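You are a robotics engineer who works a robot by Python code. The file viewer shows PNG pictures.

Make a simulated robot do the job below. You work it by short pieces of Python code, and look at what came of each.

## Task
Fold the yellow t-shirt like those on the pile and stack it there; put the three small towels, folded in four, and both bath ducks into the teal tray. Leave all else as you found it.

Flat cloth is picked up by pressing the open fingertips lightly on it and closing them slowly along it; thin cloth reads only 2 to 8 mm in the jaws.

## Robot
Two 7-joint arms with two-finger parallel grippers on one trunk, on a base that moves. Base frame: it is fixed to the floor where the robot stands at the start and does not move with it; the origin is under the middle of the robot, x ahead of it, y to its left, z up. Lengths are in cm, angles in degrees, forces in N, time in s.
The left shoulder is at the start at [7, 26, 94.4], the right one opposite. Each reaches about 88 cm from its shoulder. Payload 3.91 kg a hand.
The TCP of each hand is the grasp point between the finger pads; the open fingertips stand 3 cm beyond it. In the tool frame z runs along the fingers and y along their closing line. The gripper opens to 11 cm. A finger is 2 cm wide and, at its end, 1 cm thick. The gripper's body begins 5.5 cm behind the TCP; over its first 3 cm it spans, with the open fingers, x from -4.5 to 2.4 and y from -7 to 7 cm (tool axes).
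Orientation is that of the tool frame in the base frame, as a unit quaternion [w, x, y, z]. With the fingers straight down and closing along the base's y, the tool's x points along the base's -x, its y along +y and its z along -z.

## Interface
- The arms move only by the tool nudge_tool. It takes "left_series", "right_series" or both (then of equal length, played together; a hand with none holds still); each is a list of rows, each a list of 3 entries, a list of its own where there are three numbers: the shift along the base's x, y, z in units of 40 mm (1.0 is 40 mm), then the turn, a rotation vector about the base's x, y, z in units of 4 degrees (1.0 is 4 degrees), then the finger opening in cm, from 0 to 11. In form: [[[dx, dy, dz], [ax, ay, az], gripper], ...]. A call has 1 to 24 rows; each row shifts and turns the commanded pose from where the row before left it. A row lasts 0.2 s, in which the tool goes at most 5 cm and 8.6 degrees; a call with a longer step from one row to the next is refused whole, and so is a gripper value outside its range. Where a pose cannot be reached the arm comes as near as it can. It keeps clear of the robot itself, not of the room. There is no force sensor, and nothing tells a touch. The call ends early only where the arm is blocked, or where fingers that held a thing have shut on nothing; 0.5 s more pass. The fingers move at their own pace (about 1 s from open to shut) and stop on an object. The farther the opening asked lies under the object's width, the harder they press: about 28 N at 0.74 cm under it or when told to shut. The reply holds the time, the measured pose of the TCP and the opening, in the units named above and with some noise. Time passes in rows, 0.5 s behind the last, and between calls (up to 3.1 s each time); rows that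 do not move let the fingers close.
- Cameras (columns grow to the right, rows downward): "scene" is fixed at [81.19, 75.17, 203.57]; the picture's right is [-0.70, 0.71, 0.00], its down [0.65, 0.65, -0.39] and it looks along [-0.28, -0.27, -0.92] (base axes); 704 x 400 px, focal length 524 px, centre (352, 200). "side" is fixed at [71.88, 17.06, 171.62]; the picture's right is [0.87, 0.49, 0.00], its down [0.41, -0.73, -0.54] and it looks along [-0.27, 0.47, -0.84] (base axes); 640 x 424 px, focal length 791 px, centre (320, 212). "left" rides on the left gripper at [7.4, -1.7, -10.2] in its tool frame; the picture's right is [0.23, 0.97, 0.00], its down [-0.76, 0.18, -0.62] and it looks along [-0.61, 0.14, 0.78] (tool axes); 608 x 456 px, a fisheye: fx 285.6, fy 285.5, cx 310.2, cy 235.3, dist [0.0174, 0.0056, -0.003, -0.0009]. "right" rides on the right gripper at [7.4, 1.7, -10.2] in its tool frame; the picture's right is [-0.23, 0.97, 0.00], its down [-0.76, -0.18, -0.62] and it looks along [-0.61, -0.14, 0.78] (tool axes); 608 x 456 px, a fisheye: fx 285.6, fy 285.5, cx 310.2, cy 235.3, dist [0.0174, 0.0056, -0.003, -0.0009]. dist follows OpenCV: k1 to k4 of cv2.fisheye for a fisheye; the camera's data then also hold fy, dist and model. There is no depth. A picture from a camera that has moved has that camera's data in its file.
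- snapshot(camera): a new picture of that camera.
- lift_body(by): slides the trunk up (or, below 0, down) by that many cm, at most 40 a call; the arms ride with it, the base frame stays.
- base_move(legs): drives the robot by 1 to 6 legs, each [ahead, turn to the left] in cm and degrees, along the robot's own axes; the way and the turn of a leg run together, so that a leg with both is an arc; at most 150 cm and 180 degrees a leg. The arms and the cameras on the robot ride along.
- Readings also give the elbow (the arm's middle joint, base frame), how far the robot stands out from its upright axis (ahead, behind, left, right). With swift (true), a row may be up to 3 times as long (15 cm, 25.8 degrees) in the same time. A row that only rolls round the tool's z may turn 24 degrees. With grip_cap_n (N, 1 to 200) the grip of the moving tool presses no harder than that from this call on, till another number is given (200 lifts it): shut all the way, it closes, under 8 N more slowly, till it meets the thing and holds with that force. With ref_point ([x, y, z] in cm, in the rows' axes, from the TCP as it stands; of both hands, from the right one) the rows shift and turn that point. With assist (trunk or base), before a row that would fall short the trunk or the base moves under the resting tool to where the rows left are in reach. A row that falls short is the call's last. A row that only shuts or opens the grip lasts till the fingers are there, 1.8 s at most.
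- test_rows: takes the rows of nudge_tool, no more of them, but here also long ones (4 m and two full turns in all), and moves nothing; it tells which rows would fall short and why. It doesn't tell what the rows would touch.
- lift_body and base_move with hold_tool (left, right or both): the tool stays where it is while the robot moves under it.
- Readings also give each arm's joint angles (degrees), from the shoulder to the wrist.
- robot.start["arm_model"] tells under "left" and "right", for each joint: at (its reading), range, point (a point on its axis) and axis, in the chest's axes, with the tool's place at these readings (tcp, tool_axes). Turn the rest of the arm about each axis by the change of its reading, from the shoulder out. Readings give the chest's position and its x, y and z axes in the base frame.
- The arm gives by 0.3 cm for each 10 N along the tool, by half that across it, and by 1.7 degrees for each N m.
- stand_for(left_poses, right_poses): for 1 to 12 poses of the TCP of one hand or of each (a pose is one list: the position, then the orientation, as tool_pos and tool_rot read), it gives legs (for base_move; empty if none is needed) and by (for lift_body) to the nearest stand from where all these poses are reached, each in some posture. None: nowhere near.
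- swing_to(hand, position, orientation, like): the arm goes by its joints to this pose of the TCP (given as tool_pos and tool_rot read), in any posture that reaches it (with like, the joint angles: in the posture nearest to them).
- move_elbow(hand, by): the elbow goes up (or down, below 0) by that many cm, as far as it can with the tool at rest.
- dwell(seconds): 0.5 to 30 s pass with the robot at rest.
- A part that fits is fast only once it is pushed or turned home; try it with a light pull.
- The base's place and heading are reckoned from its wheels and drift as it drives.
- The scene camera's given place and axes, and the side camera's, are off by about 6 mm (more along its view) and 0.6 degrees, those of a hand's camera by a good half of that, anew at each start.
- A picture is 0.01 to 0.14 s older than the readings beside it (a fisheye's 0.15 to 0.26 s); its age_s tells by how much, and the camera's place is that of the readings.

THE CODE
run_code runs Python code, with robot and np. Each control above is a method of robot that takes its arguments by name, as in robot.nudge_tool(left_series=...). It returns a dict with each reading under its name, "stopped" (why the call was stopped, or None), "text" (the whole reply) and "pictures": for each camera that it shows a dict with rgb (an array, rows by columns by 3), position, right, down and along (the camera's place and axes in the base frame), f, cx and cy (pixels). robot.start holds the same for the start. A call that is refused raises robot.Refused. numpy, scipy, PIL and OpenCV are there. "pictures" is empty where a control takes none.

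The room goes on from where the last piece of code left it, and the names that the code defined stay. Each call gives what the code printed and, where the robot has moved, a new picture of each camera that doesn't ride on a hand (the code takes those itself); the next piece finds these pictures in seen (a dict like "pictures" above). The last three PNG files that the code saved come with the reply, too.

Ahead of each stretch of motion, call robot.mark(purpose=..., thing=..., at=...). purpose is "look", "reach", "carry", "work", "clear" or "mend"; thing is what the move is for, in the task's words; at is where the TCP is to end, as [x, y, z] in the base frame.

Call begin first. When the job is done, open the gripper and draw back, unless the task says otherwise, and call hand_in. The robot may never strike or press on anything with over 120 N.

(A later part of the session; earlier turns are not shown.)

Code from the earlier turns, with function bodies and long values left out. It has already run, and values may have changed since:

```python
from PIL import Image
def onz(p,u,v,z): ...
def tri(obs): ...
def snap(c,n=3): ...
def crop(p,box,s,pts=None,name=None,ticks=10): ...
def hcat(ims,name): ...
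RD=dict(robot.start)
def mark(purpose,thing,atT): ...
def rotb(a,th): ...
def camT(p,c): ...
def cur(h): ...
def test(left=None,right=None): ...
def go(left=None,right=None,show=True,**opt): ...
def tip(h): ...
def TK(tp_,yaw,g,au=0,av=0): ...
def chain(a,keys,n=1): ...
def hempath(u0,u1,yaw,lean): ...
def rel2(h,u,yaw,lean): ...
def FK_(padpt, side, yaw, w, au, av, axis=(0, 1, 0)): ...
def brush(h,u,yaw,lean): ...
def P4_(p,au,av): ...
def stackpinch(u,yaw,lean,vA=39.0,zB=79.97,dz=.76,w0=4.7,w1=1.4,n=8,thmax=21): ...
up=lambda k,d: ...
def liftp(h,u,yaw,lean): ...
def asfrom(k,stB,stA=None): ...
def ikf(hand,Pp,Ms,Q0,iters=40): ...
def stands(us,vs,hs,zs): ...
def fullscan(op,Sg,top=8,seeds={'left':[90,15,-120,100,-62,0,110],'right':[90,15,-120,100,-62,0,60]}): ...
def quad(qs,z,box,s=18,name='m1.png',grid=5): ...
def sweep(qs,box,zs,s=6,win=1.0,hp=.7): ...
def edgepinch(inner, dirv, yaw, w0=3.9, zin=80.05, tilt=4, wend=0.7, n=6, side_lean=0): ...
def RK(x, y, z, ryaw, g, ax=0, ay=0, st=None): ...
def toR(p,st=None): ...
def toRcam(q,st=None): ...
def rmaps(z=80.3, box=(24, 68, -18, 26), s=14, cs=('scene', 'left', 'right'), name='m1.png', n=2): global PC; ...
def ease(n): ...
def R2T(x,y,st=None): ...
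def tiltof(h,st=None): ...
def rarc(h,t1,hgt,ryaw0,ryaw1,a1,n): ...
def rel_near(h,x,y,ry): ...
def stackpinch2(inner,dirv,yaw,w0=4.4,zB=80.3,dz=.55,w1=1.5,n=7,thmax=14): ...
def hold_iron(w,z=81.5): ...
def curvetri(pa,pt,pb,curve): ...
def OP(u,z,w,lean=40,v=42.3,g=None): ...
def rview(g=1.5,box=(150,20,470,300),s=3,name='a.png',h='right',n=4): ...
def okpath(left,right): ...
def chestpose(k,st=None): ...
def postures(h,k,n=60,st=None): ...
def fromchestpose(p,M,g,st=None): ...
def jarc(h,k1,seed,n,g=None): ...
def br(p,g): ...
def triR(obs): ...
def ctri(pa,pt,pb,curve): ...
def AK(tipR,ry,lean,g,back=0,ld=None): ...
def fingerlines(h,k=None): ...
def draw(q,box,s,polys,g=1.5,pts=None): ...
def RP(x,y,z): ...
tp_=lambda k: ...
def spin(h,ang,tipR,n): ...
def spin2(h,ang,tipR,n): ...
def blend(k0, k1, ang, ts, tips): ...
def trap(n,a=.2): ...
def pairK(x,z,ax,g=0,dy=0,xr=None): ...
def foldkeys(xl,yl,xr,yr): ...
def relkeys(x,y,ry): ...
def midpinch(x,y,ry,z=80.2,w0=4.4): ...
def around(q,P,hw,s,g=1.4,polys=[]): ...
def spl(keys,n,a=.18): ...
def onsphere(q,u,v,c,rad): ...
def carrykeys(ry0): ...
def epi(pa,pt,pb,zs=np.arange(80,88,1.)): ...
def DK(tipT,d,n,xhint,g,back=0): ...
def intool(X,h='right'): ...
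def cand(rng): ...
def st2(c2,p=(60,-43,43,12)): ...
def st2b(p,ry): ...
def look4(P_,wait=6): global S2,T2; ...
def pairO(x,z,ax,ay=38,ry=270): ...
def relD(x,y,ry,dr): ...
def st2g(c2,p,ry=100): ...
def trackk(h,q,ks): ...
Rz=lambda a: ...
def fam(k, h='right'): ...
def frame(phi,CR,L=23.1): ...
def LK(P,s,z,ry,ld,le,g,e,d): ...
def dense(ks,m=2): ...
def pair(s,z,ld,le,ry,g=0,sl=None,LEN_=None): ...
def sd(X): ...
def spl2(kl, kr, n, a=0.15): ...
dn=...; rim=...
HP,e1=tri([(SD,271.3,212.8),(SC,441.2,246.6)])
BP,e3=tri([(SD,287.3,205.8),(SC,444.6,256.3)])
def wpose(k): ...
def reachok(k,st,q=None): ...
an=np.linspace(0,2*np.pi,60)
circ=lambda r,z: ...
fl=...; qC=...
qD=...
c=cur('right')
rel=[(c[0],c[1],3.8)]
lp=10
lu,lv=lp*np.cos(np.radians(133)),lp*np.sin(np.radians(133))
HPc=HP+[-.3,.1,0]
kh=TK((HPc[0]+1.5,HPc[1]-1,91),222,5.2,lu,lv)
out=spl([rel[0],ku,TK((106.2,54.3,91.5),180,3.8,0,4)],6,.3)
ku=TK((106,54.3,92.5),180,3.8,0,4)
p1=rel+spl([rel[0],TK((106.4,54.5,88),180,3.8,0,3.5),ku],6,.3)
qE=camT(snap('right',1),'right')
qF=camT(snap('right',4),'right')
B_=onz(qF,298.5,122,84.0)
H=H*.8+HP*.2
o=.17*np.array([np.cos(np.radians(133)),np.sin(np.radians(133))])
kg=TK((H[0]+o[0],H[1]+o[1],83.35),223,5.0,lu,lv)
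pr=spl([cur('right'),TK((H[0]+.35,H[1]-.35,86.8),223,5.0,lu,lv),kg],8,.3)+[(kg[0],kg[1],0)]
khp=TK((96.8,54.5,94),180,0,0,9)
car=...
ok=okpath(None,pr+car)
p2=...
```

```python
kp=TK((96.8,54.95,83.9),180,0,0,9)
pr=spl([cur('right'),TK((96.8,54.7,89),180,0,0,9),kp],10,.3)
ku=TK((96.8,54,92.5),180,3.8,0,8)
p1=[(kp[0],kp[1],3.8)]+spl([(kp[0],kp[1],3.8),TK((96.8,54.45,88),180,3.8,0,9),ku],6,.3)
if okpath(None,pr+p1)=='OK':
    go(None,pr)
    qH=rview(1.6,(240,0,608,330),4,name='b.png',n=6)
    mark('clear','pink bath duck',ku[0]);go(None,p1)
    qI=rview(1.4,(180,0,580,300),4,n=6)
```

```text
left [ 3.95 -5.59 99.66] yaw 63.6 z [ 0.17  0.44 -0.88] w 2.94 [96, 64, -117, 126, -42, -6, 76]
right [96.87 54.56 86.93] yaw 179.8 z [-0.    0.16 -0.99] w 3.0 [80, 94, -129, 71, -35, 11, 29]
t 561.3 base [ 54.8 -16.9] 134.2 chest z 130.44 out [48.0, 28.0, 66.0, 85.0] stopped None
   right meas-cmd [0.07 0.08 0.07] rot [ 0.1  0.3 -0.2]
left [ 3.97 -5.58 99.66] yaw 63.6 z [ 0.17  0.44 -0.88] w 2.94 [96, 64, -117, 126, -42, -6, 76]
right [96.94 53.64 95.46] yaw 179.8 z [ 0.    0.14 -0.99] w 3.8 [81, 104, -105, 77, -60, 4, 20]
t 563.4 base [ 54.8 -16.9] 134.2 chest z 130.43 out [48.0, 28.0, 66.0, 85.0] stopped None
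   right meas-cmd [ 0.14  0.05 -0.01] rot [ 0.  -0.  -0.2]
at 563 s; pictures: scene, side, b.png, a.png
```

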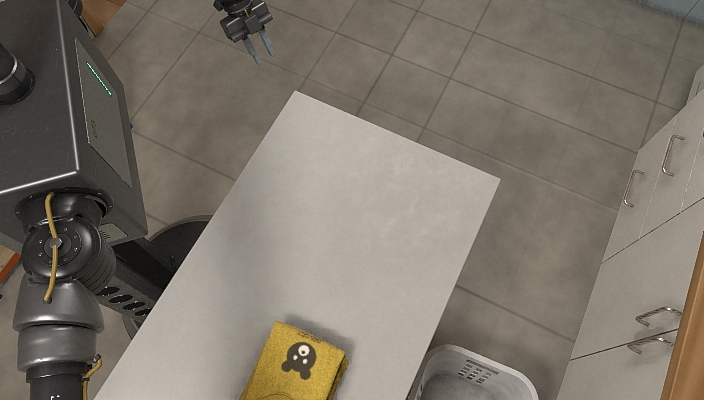

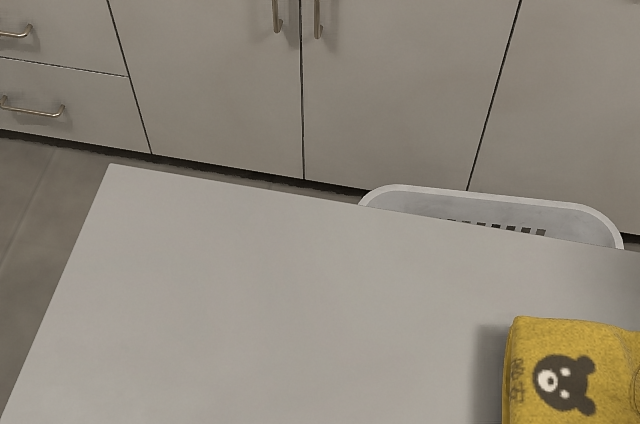

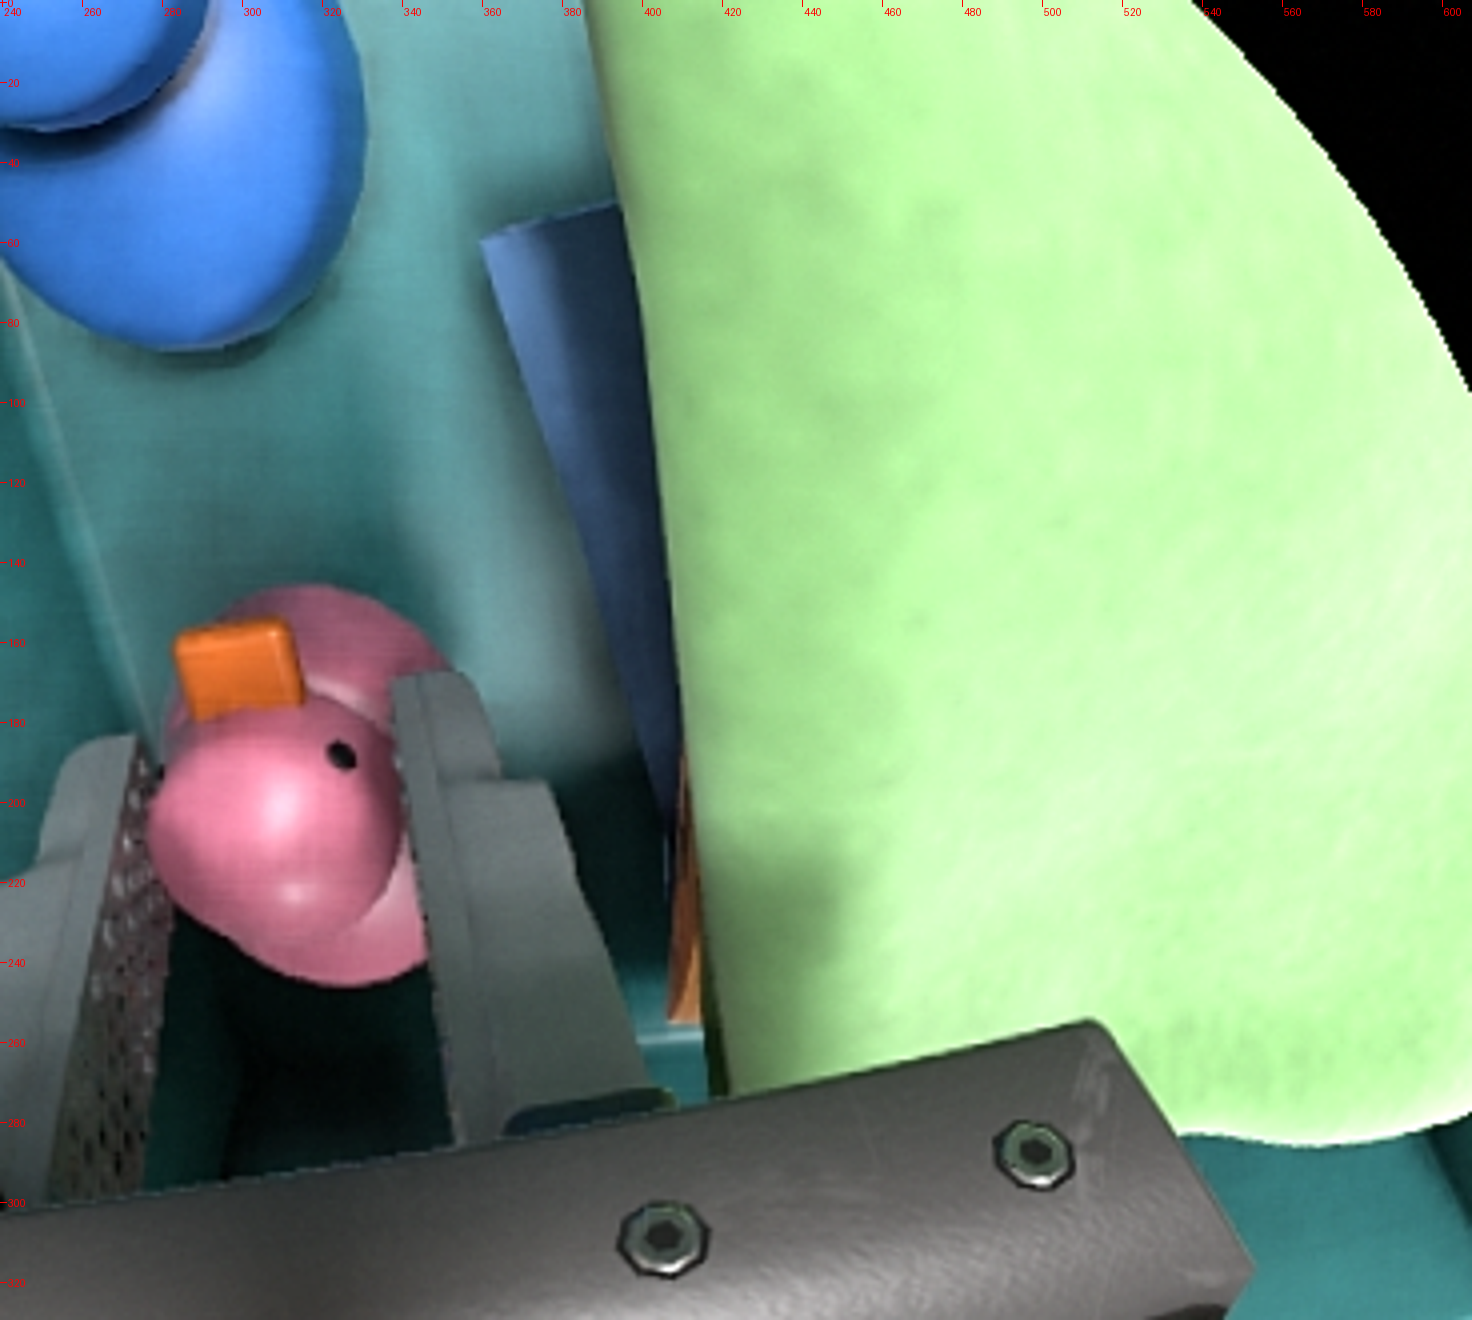

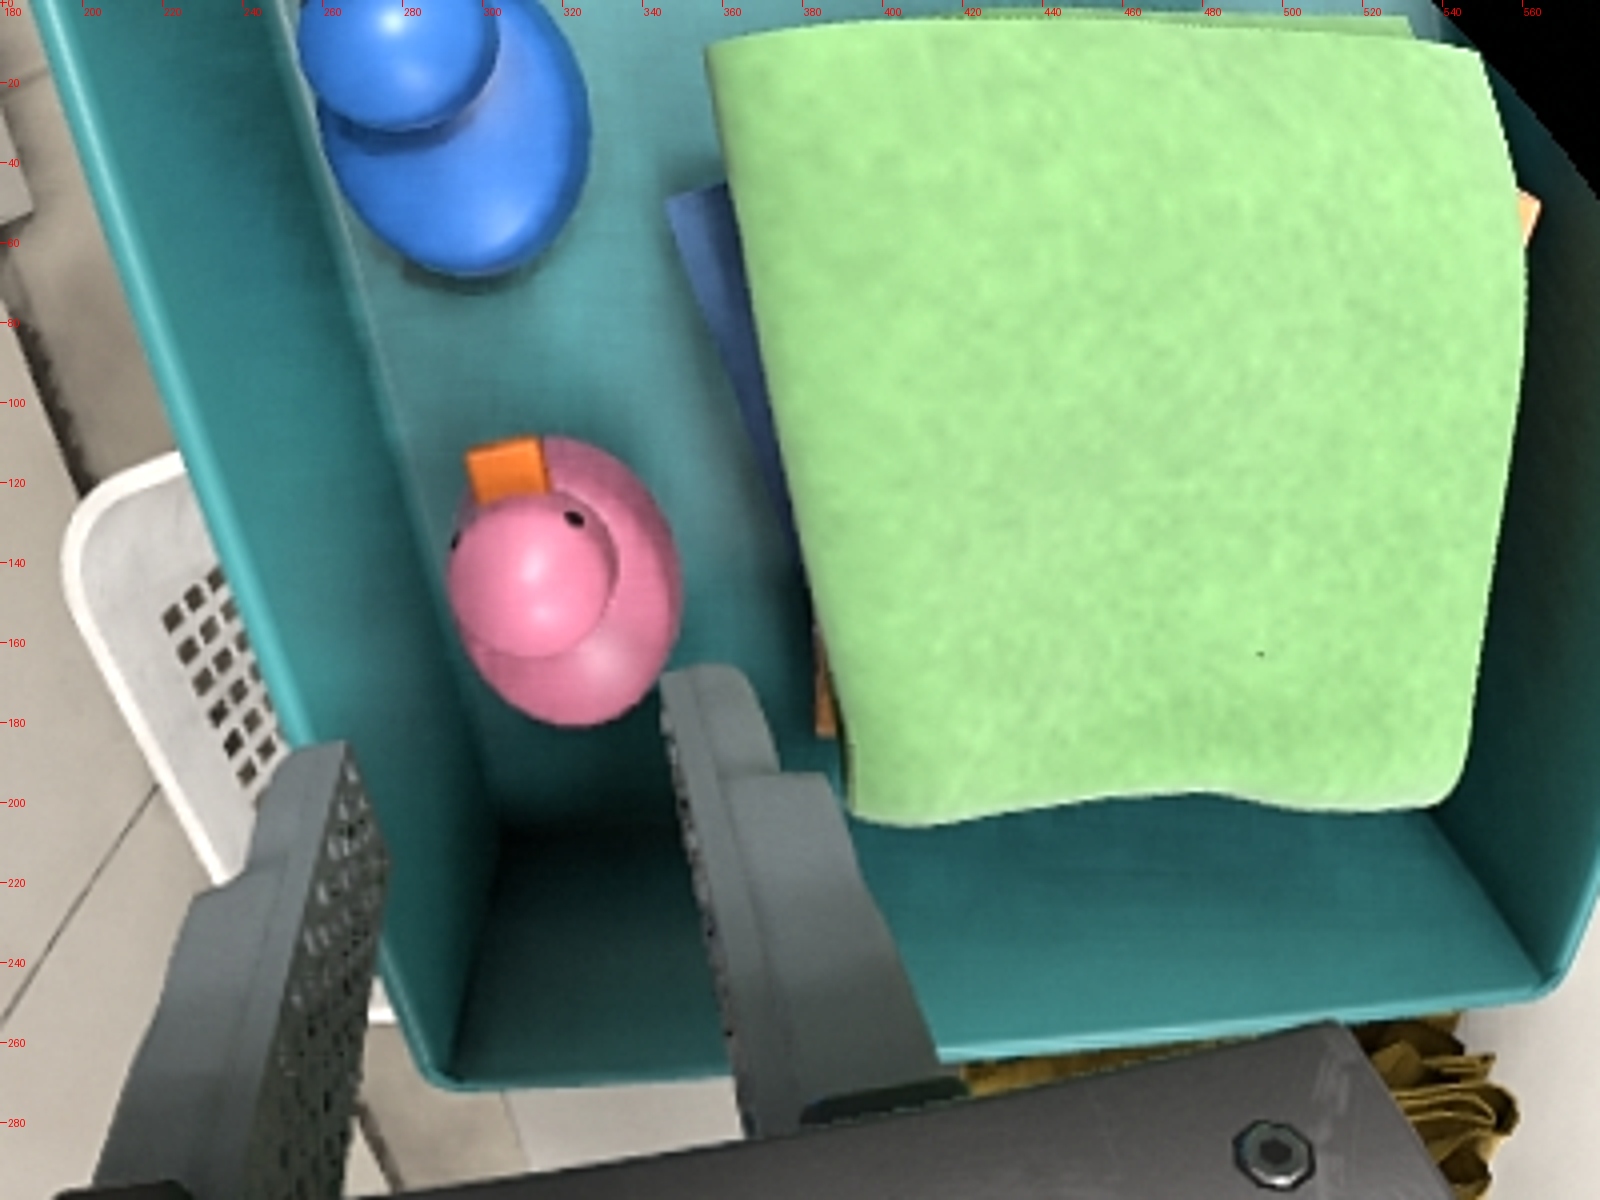

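```python
print('fold corner',tri([(qI,357,13),(qC,373.5,141),(qD,411,242),(qE,379,161)]),'blue top corner',tri([(qI,346,50),(qC,358,147),(qD,380,217),(qH,360,60)]))
kl=TK((99,54,95),255,8,0,-14)
pr=spl([cur('right'),TK((97.5,54,94.5),205,5,0,2),kl],13,.25)
test(None,pr)
if okpath(None,pr)=='OK':
    mark('look','side of the towel stack in the tray',kl[0]);go(None,pr)
    qJ=rview(1.8,(180,60,460,260),6,n=8)
```

```text
fold corner (array([104.91,  50.49,  87.13]), [0.08, 0.47, 0.11, 0.48]) blue top corner (array([102.52,  51.61,  81.5 ]), [0.04, 0.29, 0.24, 0.29])
right_series 13 max step 0.6 cm 7.6 deg
every row is in reach
left [ 3.97 -5.56 99.66] yaw 63.6 z [ 0.17  0.44 -0.88] w 2.94 [96, 64, -117, 126, -42, -6, 76]
right [99.11 54.8  97.85] yaw -105.4 z [ 0.   -0.24 -0.97] w 7.89 [85, 74, -141, 23, -80, 49, -82]
t 566.5 base [ 54.8 -16.9] 134.2 chest z 130.41 out [48.0, 28.0, 66.0, 93.0] stopped None
   right meas-cmd [ 0.11  0.08 -0.06] rot [-0.1 -0.1  0.1]
at 567 s; pictures: scene, side, a.png
```

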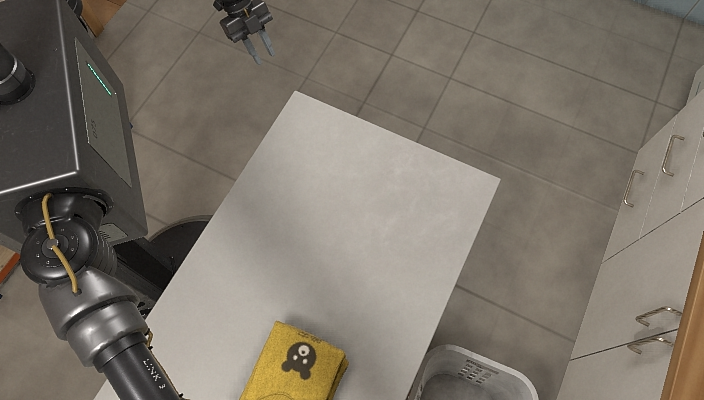

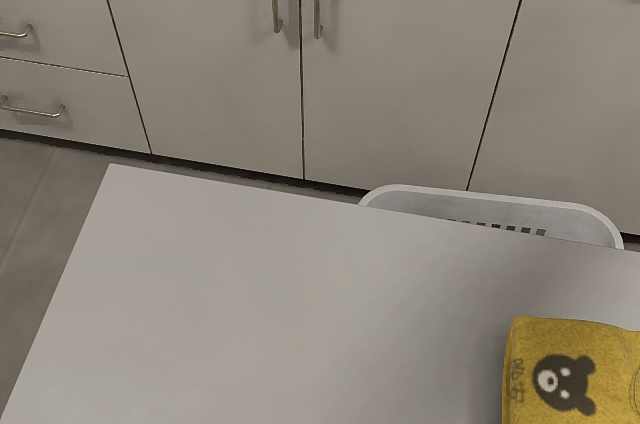

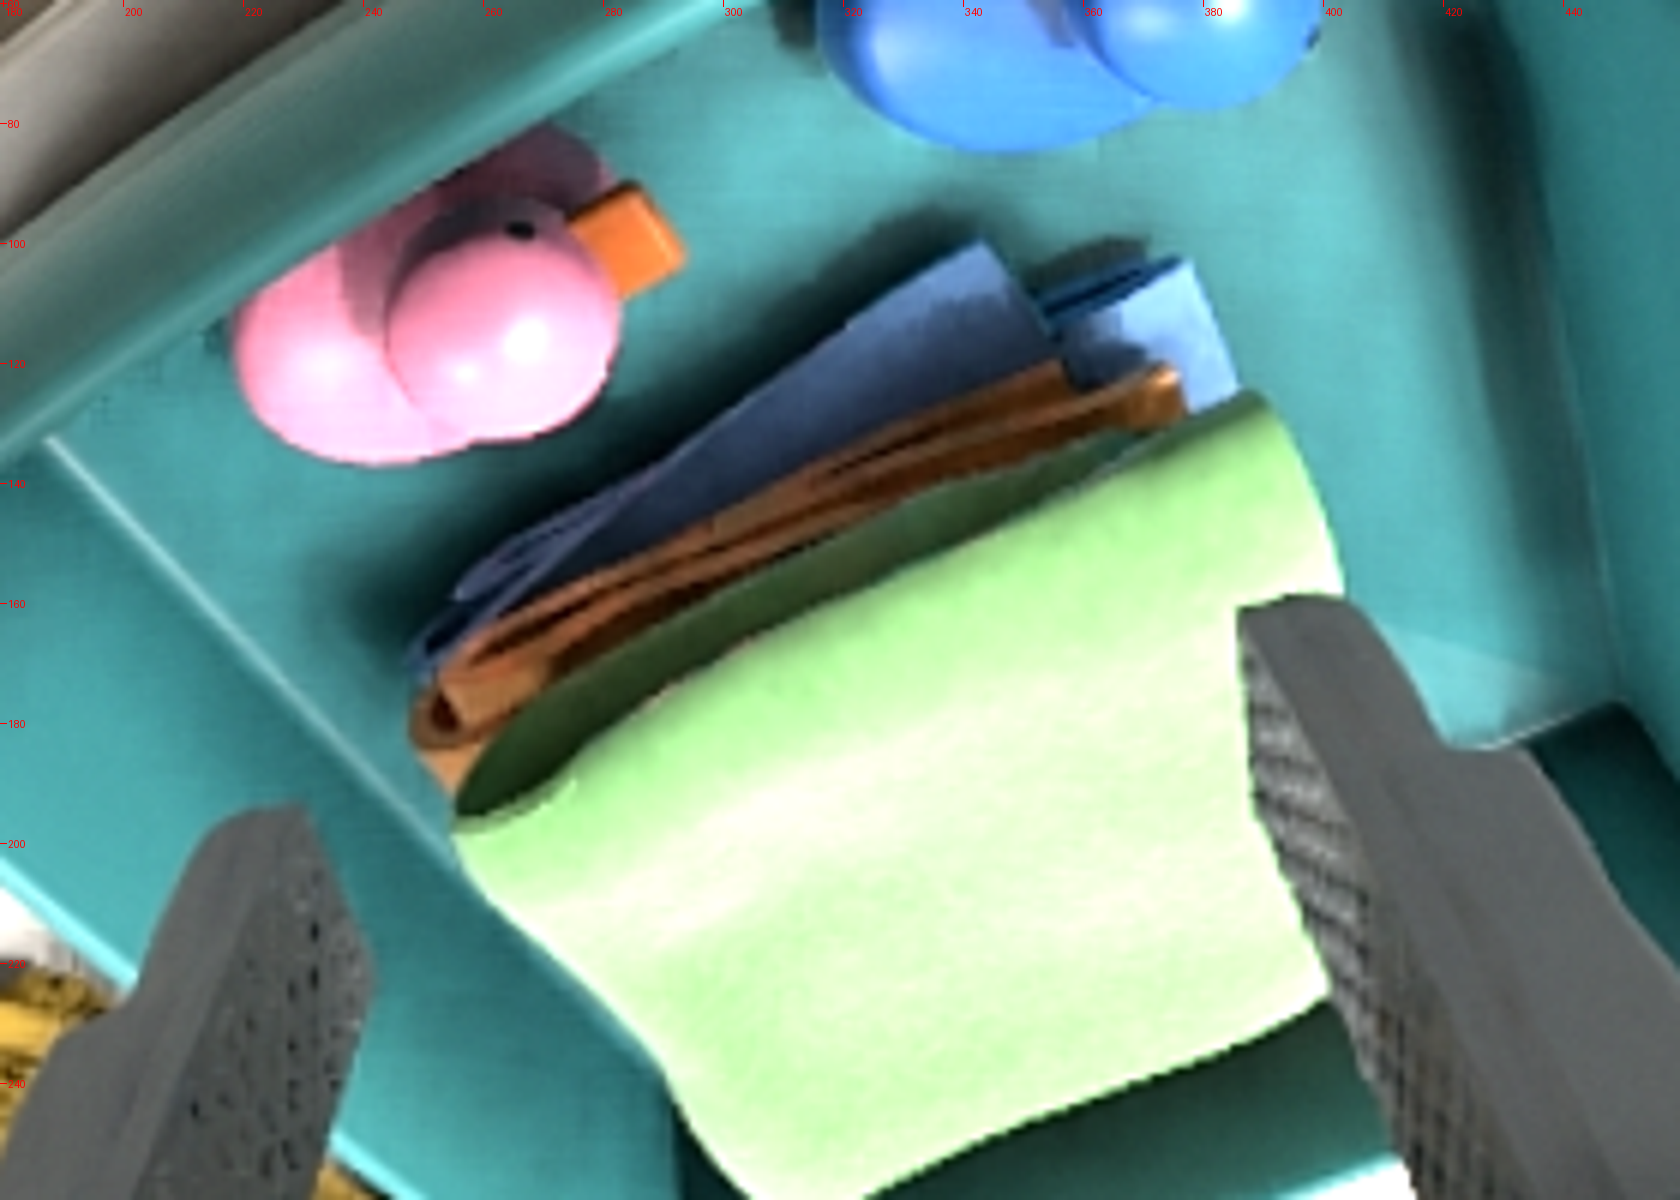

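```python
ke=TK((88,22,110),180,11,0,4)
pr=spl([cur('right'),TK((98,49,102),238,9.5,0,-8),TK((93,35,108),205,11,0,0),ke],18,.22)
c=cur('left');pl=[(c[0],c[1],w) for w in np.linspace(c[2],11,18)]
test(pl,pr)
if okpath(pl,pr)=='OK':
    mark('clear','teal tray',ke[0]);go(pl,pr,grip_cap_n=200)
    qK=camT(snap('right',6),'right');Image.fromarray(br(qK,1.2)['rgb']).resize((1520,1140),Image.BICUBIC).save('a.png')
    SC=camT(snap('scene',6),'scene');SD=camT(snap('side',6),'side')
    hcat([crop(SC,(225,305,365,400),7,ticks=0),crop(SD,(480,300,640,424),5,ticks=0)],'b.png')
```

```text
left_series 18 max step 0.0 cm 0.0 deg
right_series 18 max step 2.9 cm 5.3 deg
right hand would fall short: row 3, 4, 5, 6, 7, 8, 9, 10, 11, 12, 13, 14, 15, 16, 17, 18 (row 3: joint 3, 5 at its end (1 is at the shoulder); short by 1.8 cm and 3.0 degrees; the last pose is in reach with the trunk moved by -15.0 cm; with assist the robot looks for a place from which the rows are in reach)
at 567 s; pictures: scene, side
```

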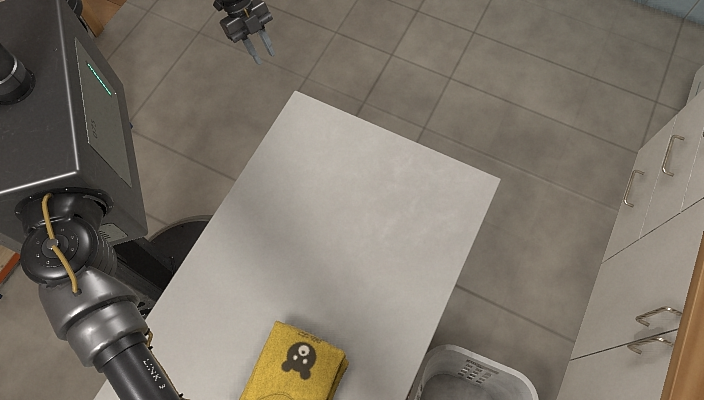

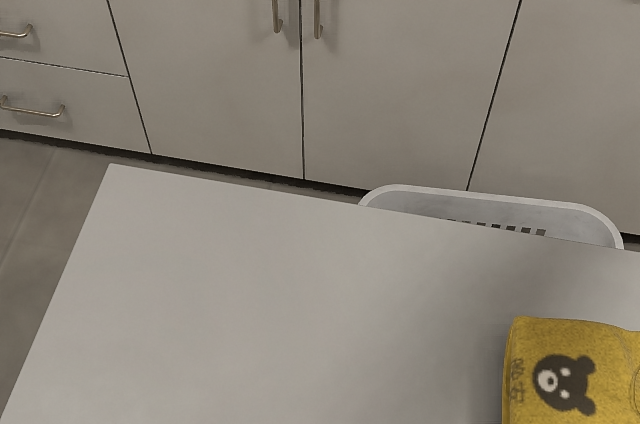

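```python
done=False
for keys in([TK((99,51,98),245,9,2,2),TK((97,42,104),225,11,5,12),TK((96,30,107),210,11,8,12)],[TK((99,52,97),245,9,3,4),TK((98,46,103),230,11,8,16),TK((97,36,108),220,11,10,18)]):
    pr=spl([cur('right')]+keys,16,.22);pl=[(c[0],c[1],w) for w in np.linspace(c[2],11,16)]
    test(pl,pr)
    if okpath(pl,pr)=='OK':
        mark('clear','teal tray',keys[-1][0]);go(pl,pr,grip_cap_n=200);done=True;break
if done:
    qK=camT(snap('right',6),'right');Image.fromarray(br(qK,1.2)['rgb']).resize((1520,1140),Image.BICUBIC).save('a.png')
    SC=camT(snap('scene',6),'scene');SD=camT(snap('side',6),'side')
    hcat([crop(SC,(225,305,365,400),7,ticks=0),crop(SD,(480,300,640,424),5,ticks=0)],'b.png')
```

```text
left_series 16 max step 0.0 cm 0.0 deg
right_series 16 max step 2.8 cm 4.8 deg
right hand would fall short: row 3, 4, 5, 6, 7, 8, 9, 10, 11, 12, 13, 14, 15, 16 (row 3: joint 5 at its end (1 is at the shoulder); short by 0.4 cm and 2.0 degrees; another posture of the arm reaches the last pose; with assist the robot looks for a place from which the rows are in reach)
left_series 16 max step 0.0 cm 0.0 deg
right_series 16 max step 2.7 cm 4.6 deg
every row is in reach
left [ 3.98 -5.58 99.65] yaw 63.7 z [ 0.17  0.44 -0.88] w 10.96 [96, 64, -116, 126, -43, -6, 76]
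right [ 96.61  35.03 110.79] yaw -141.4 z [ 0.17  0.3  -0.94] w 10.79 [68, 138, -78, 133, -70, -10, 1]
t 570.1 base [ 54.8 -16.9] 134.2 chest z 130.46 out [50.0, 28.0, 66.0, 72.0] stopped None
   left meas-cmd [0.07 0.04 0.02] rot [-0.2  0.  -0. ]
   right meas-cmd [ 0.12 -0.04 -0.02] rot [-0.1 -0.1 -0.1]
at 570 s; pictures: scene, side, a.png, b.png
```

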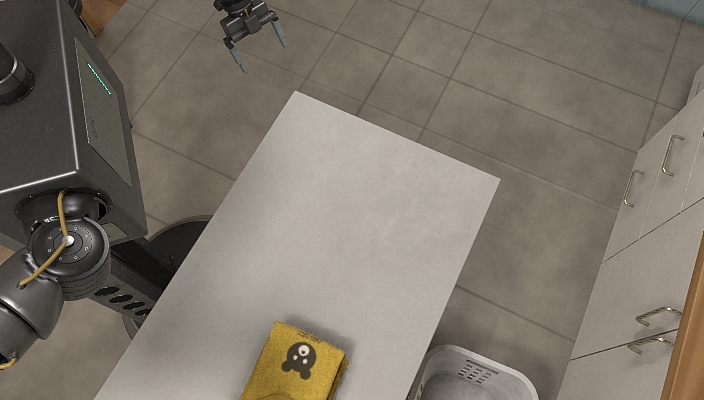

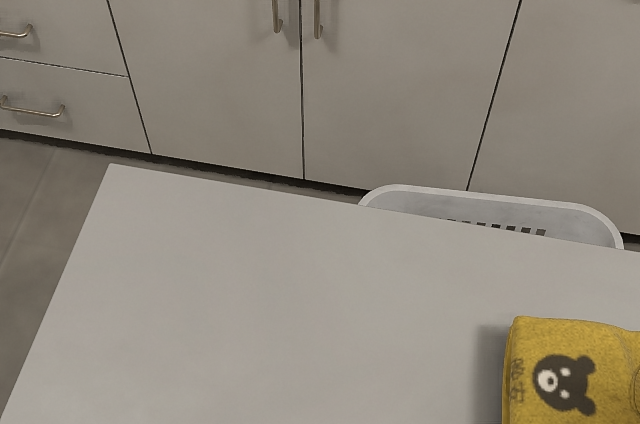

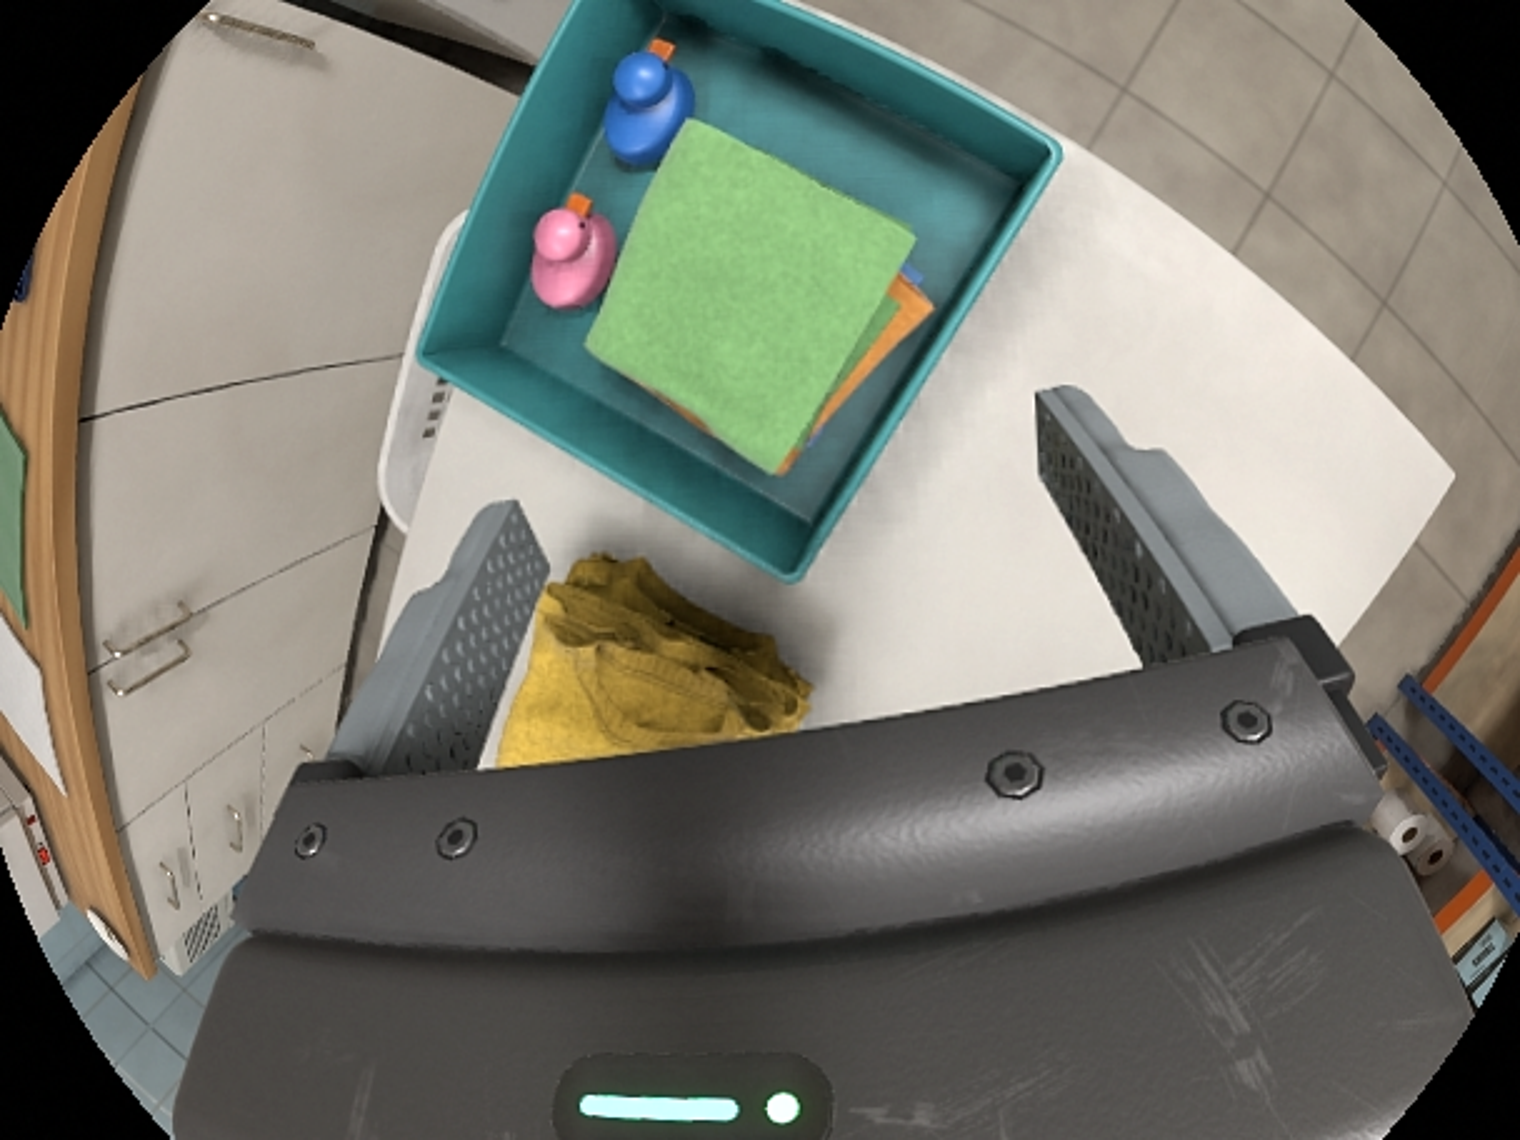

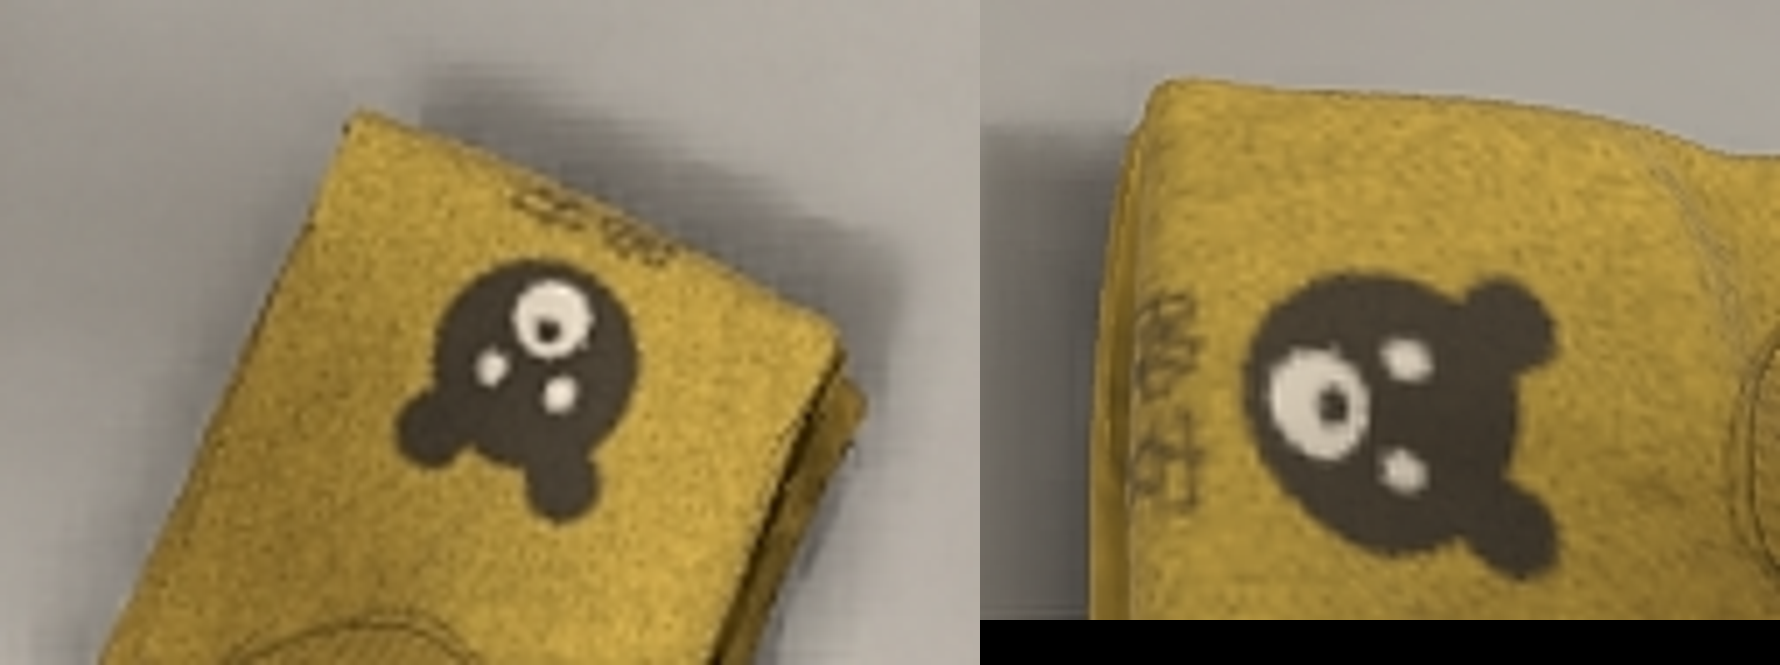

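Request:
hand_in()

```text
Handed in.
```

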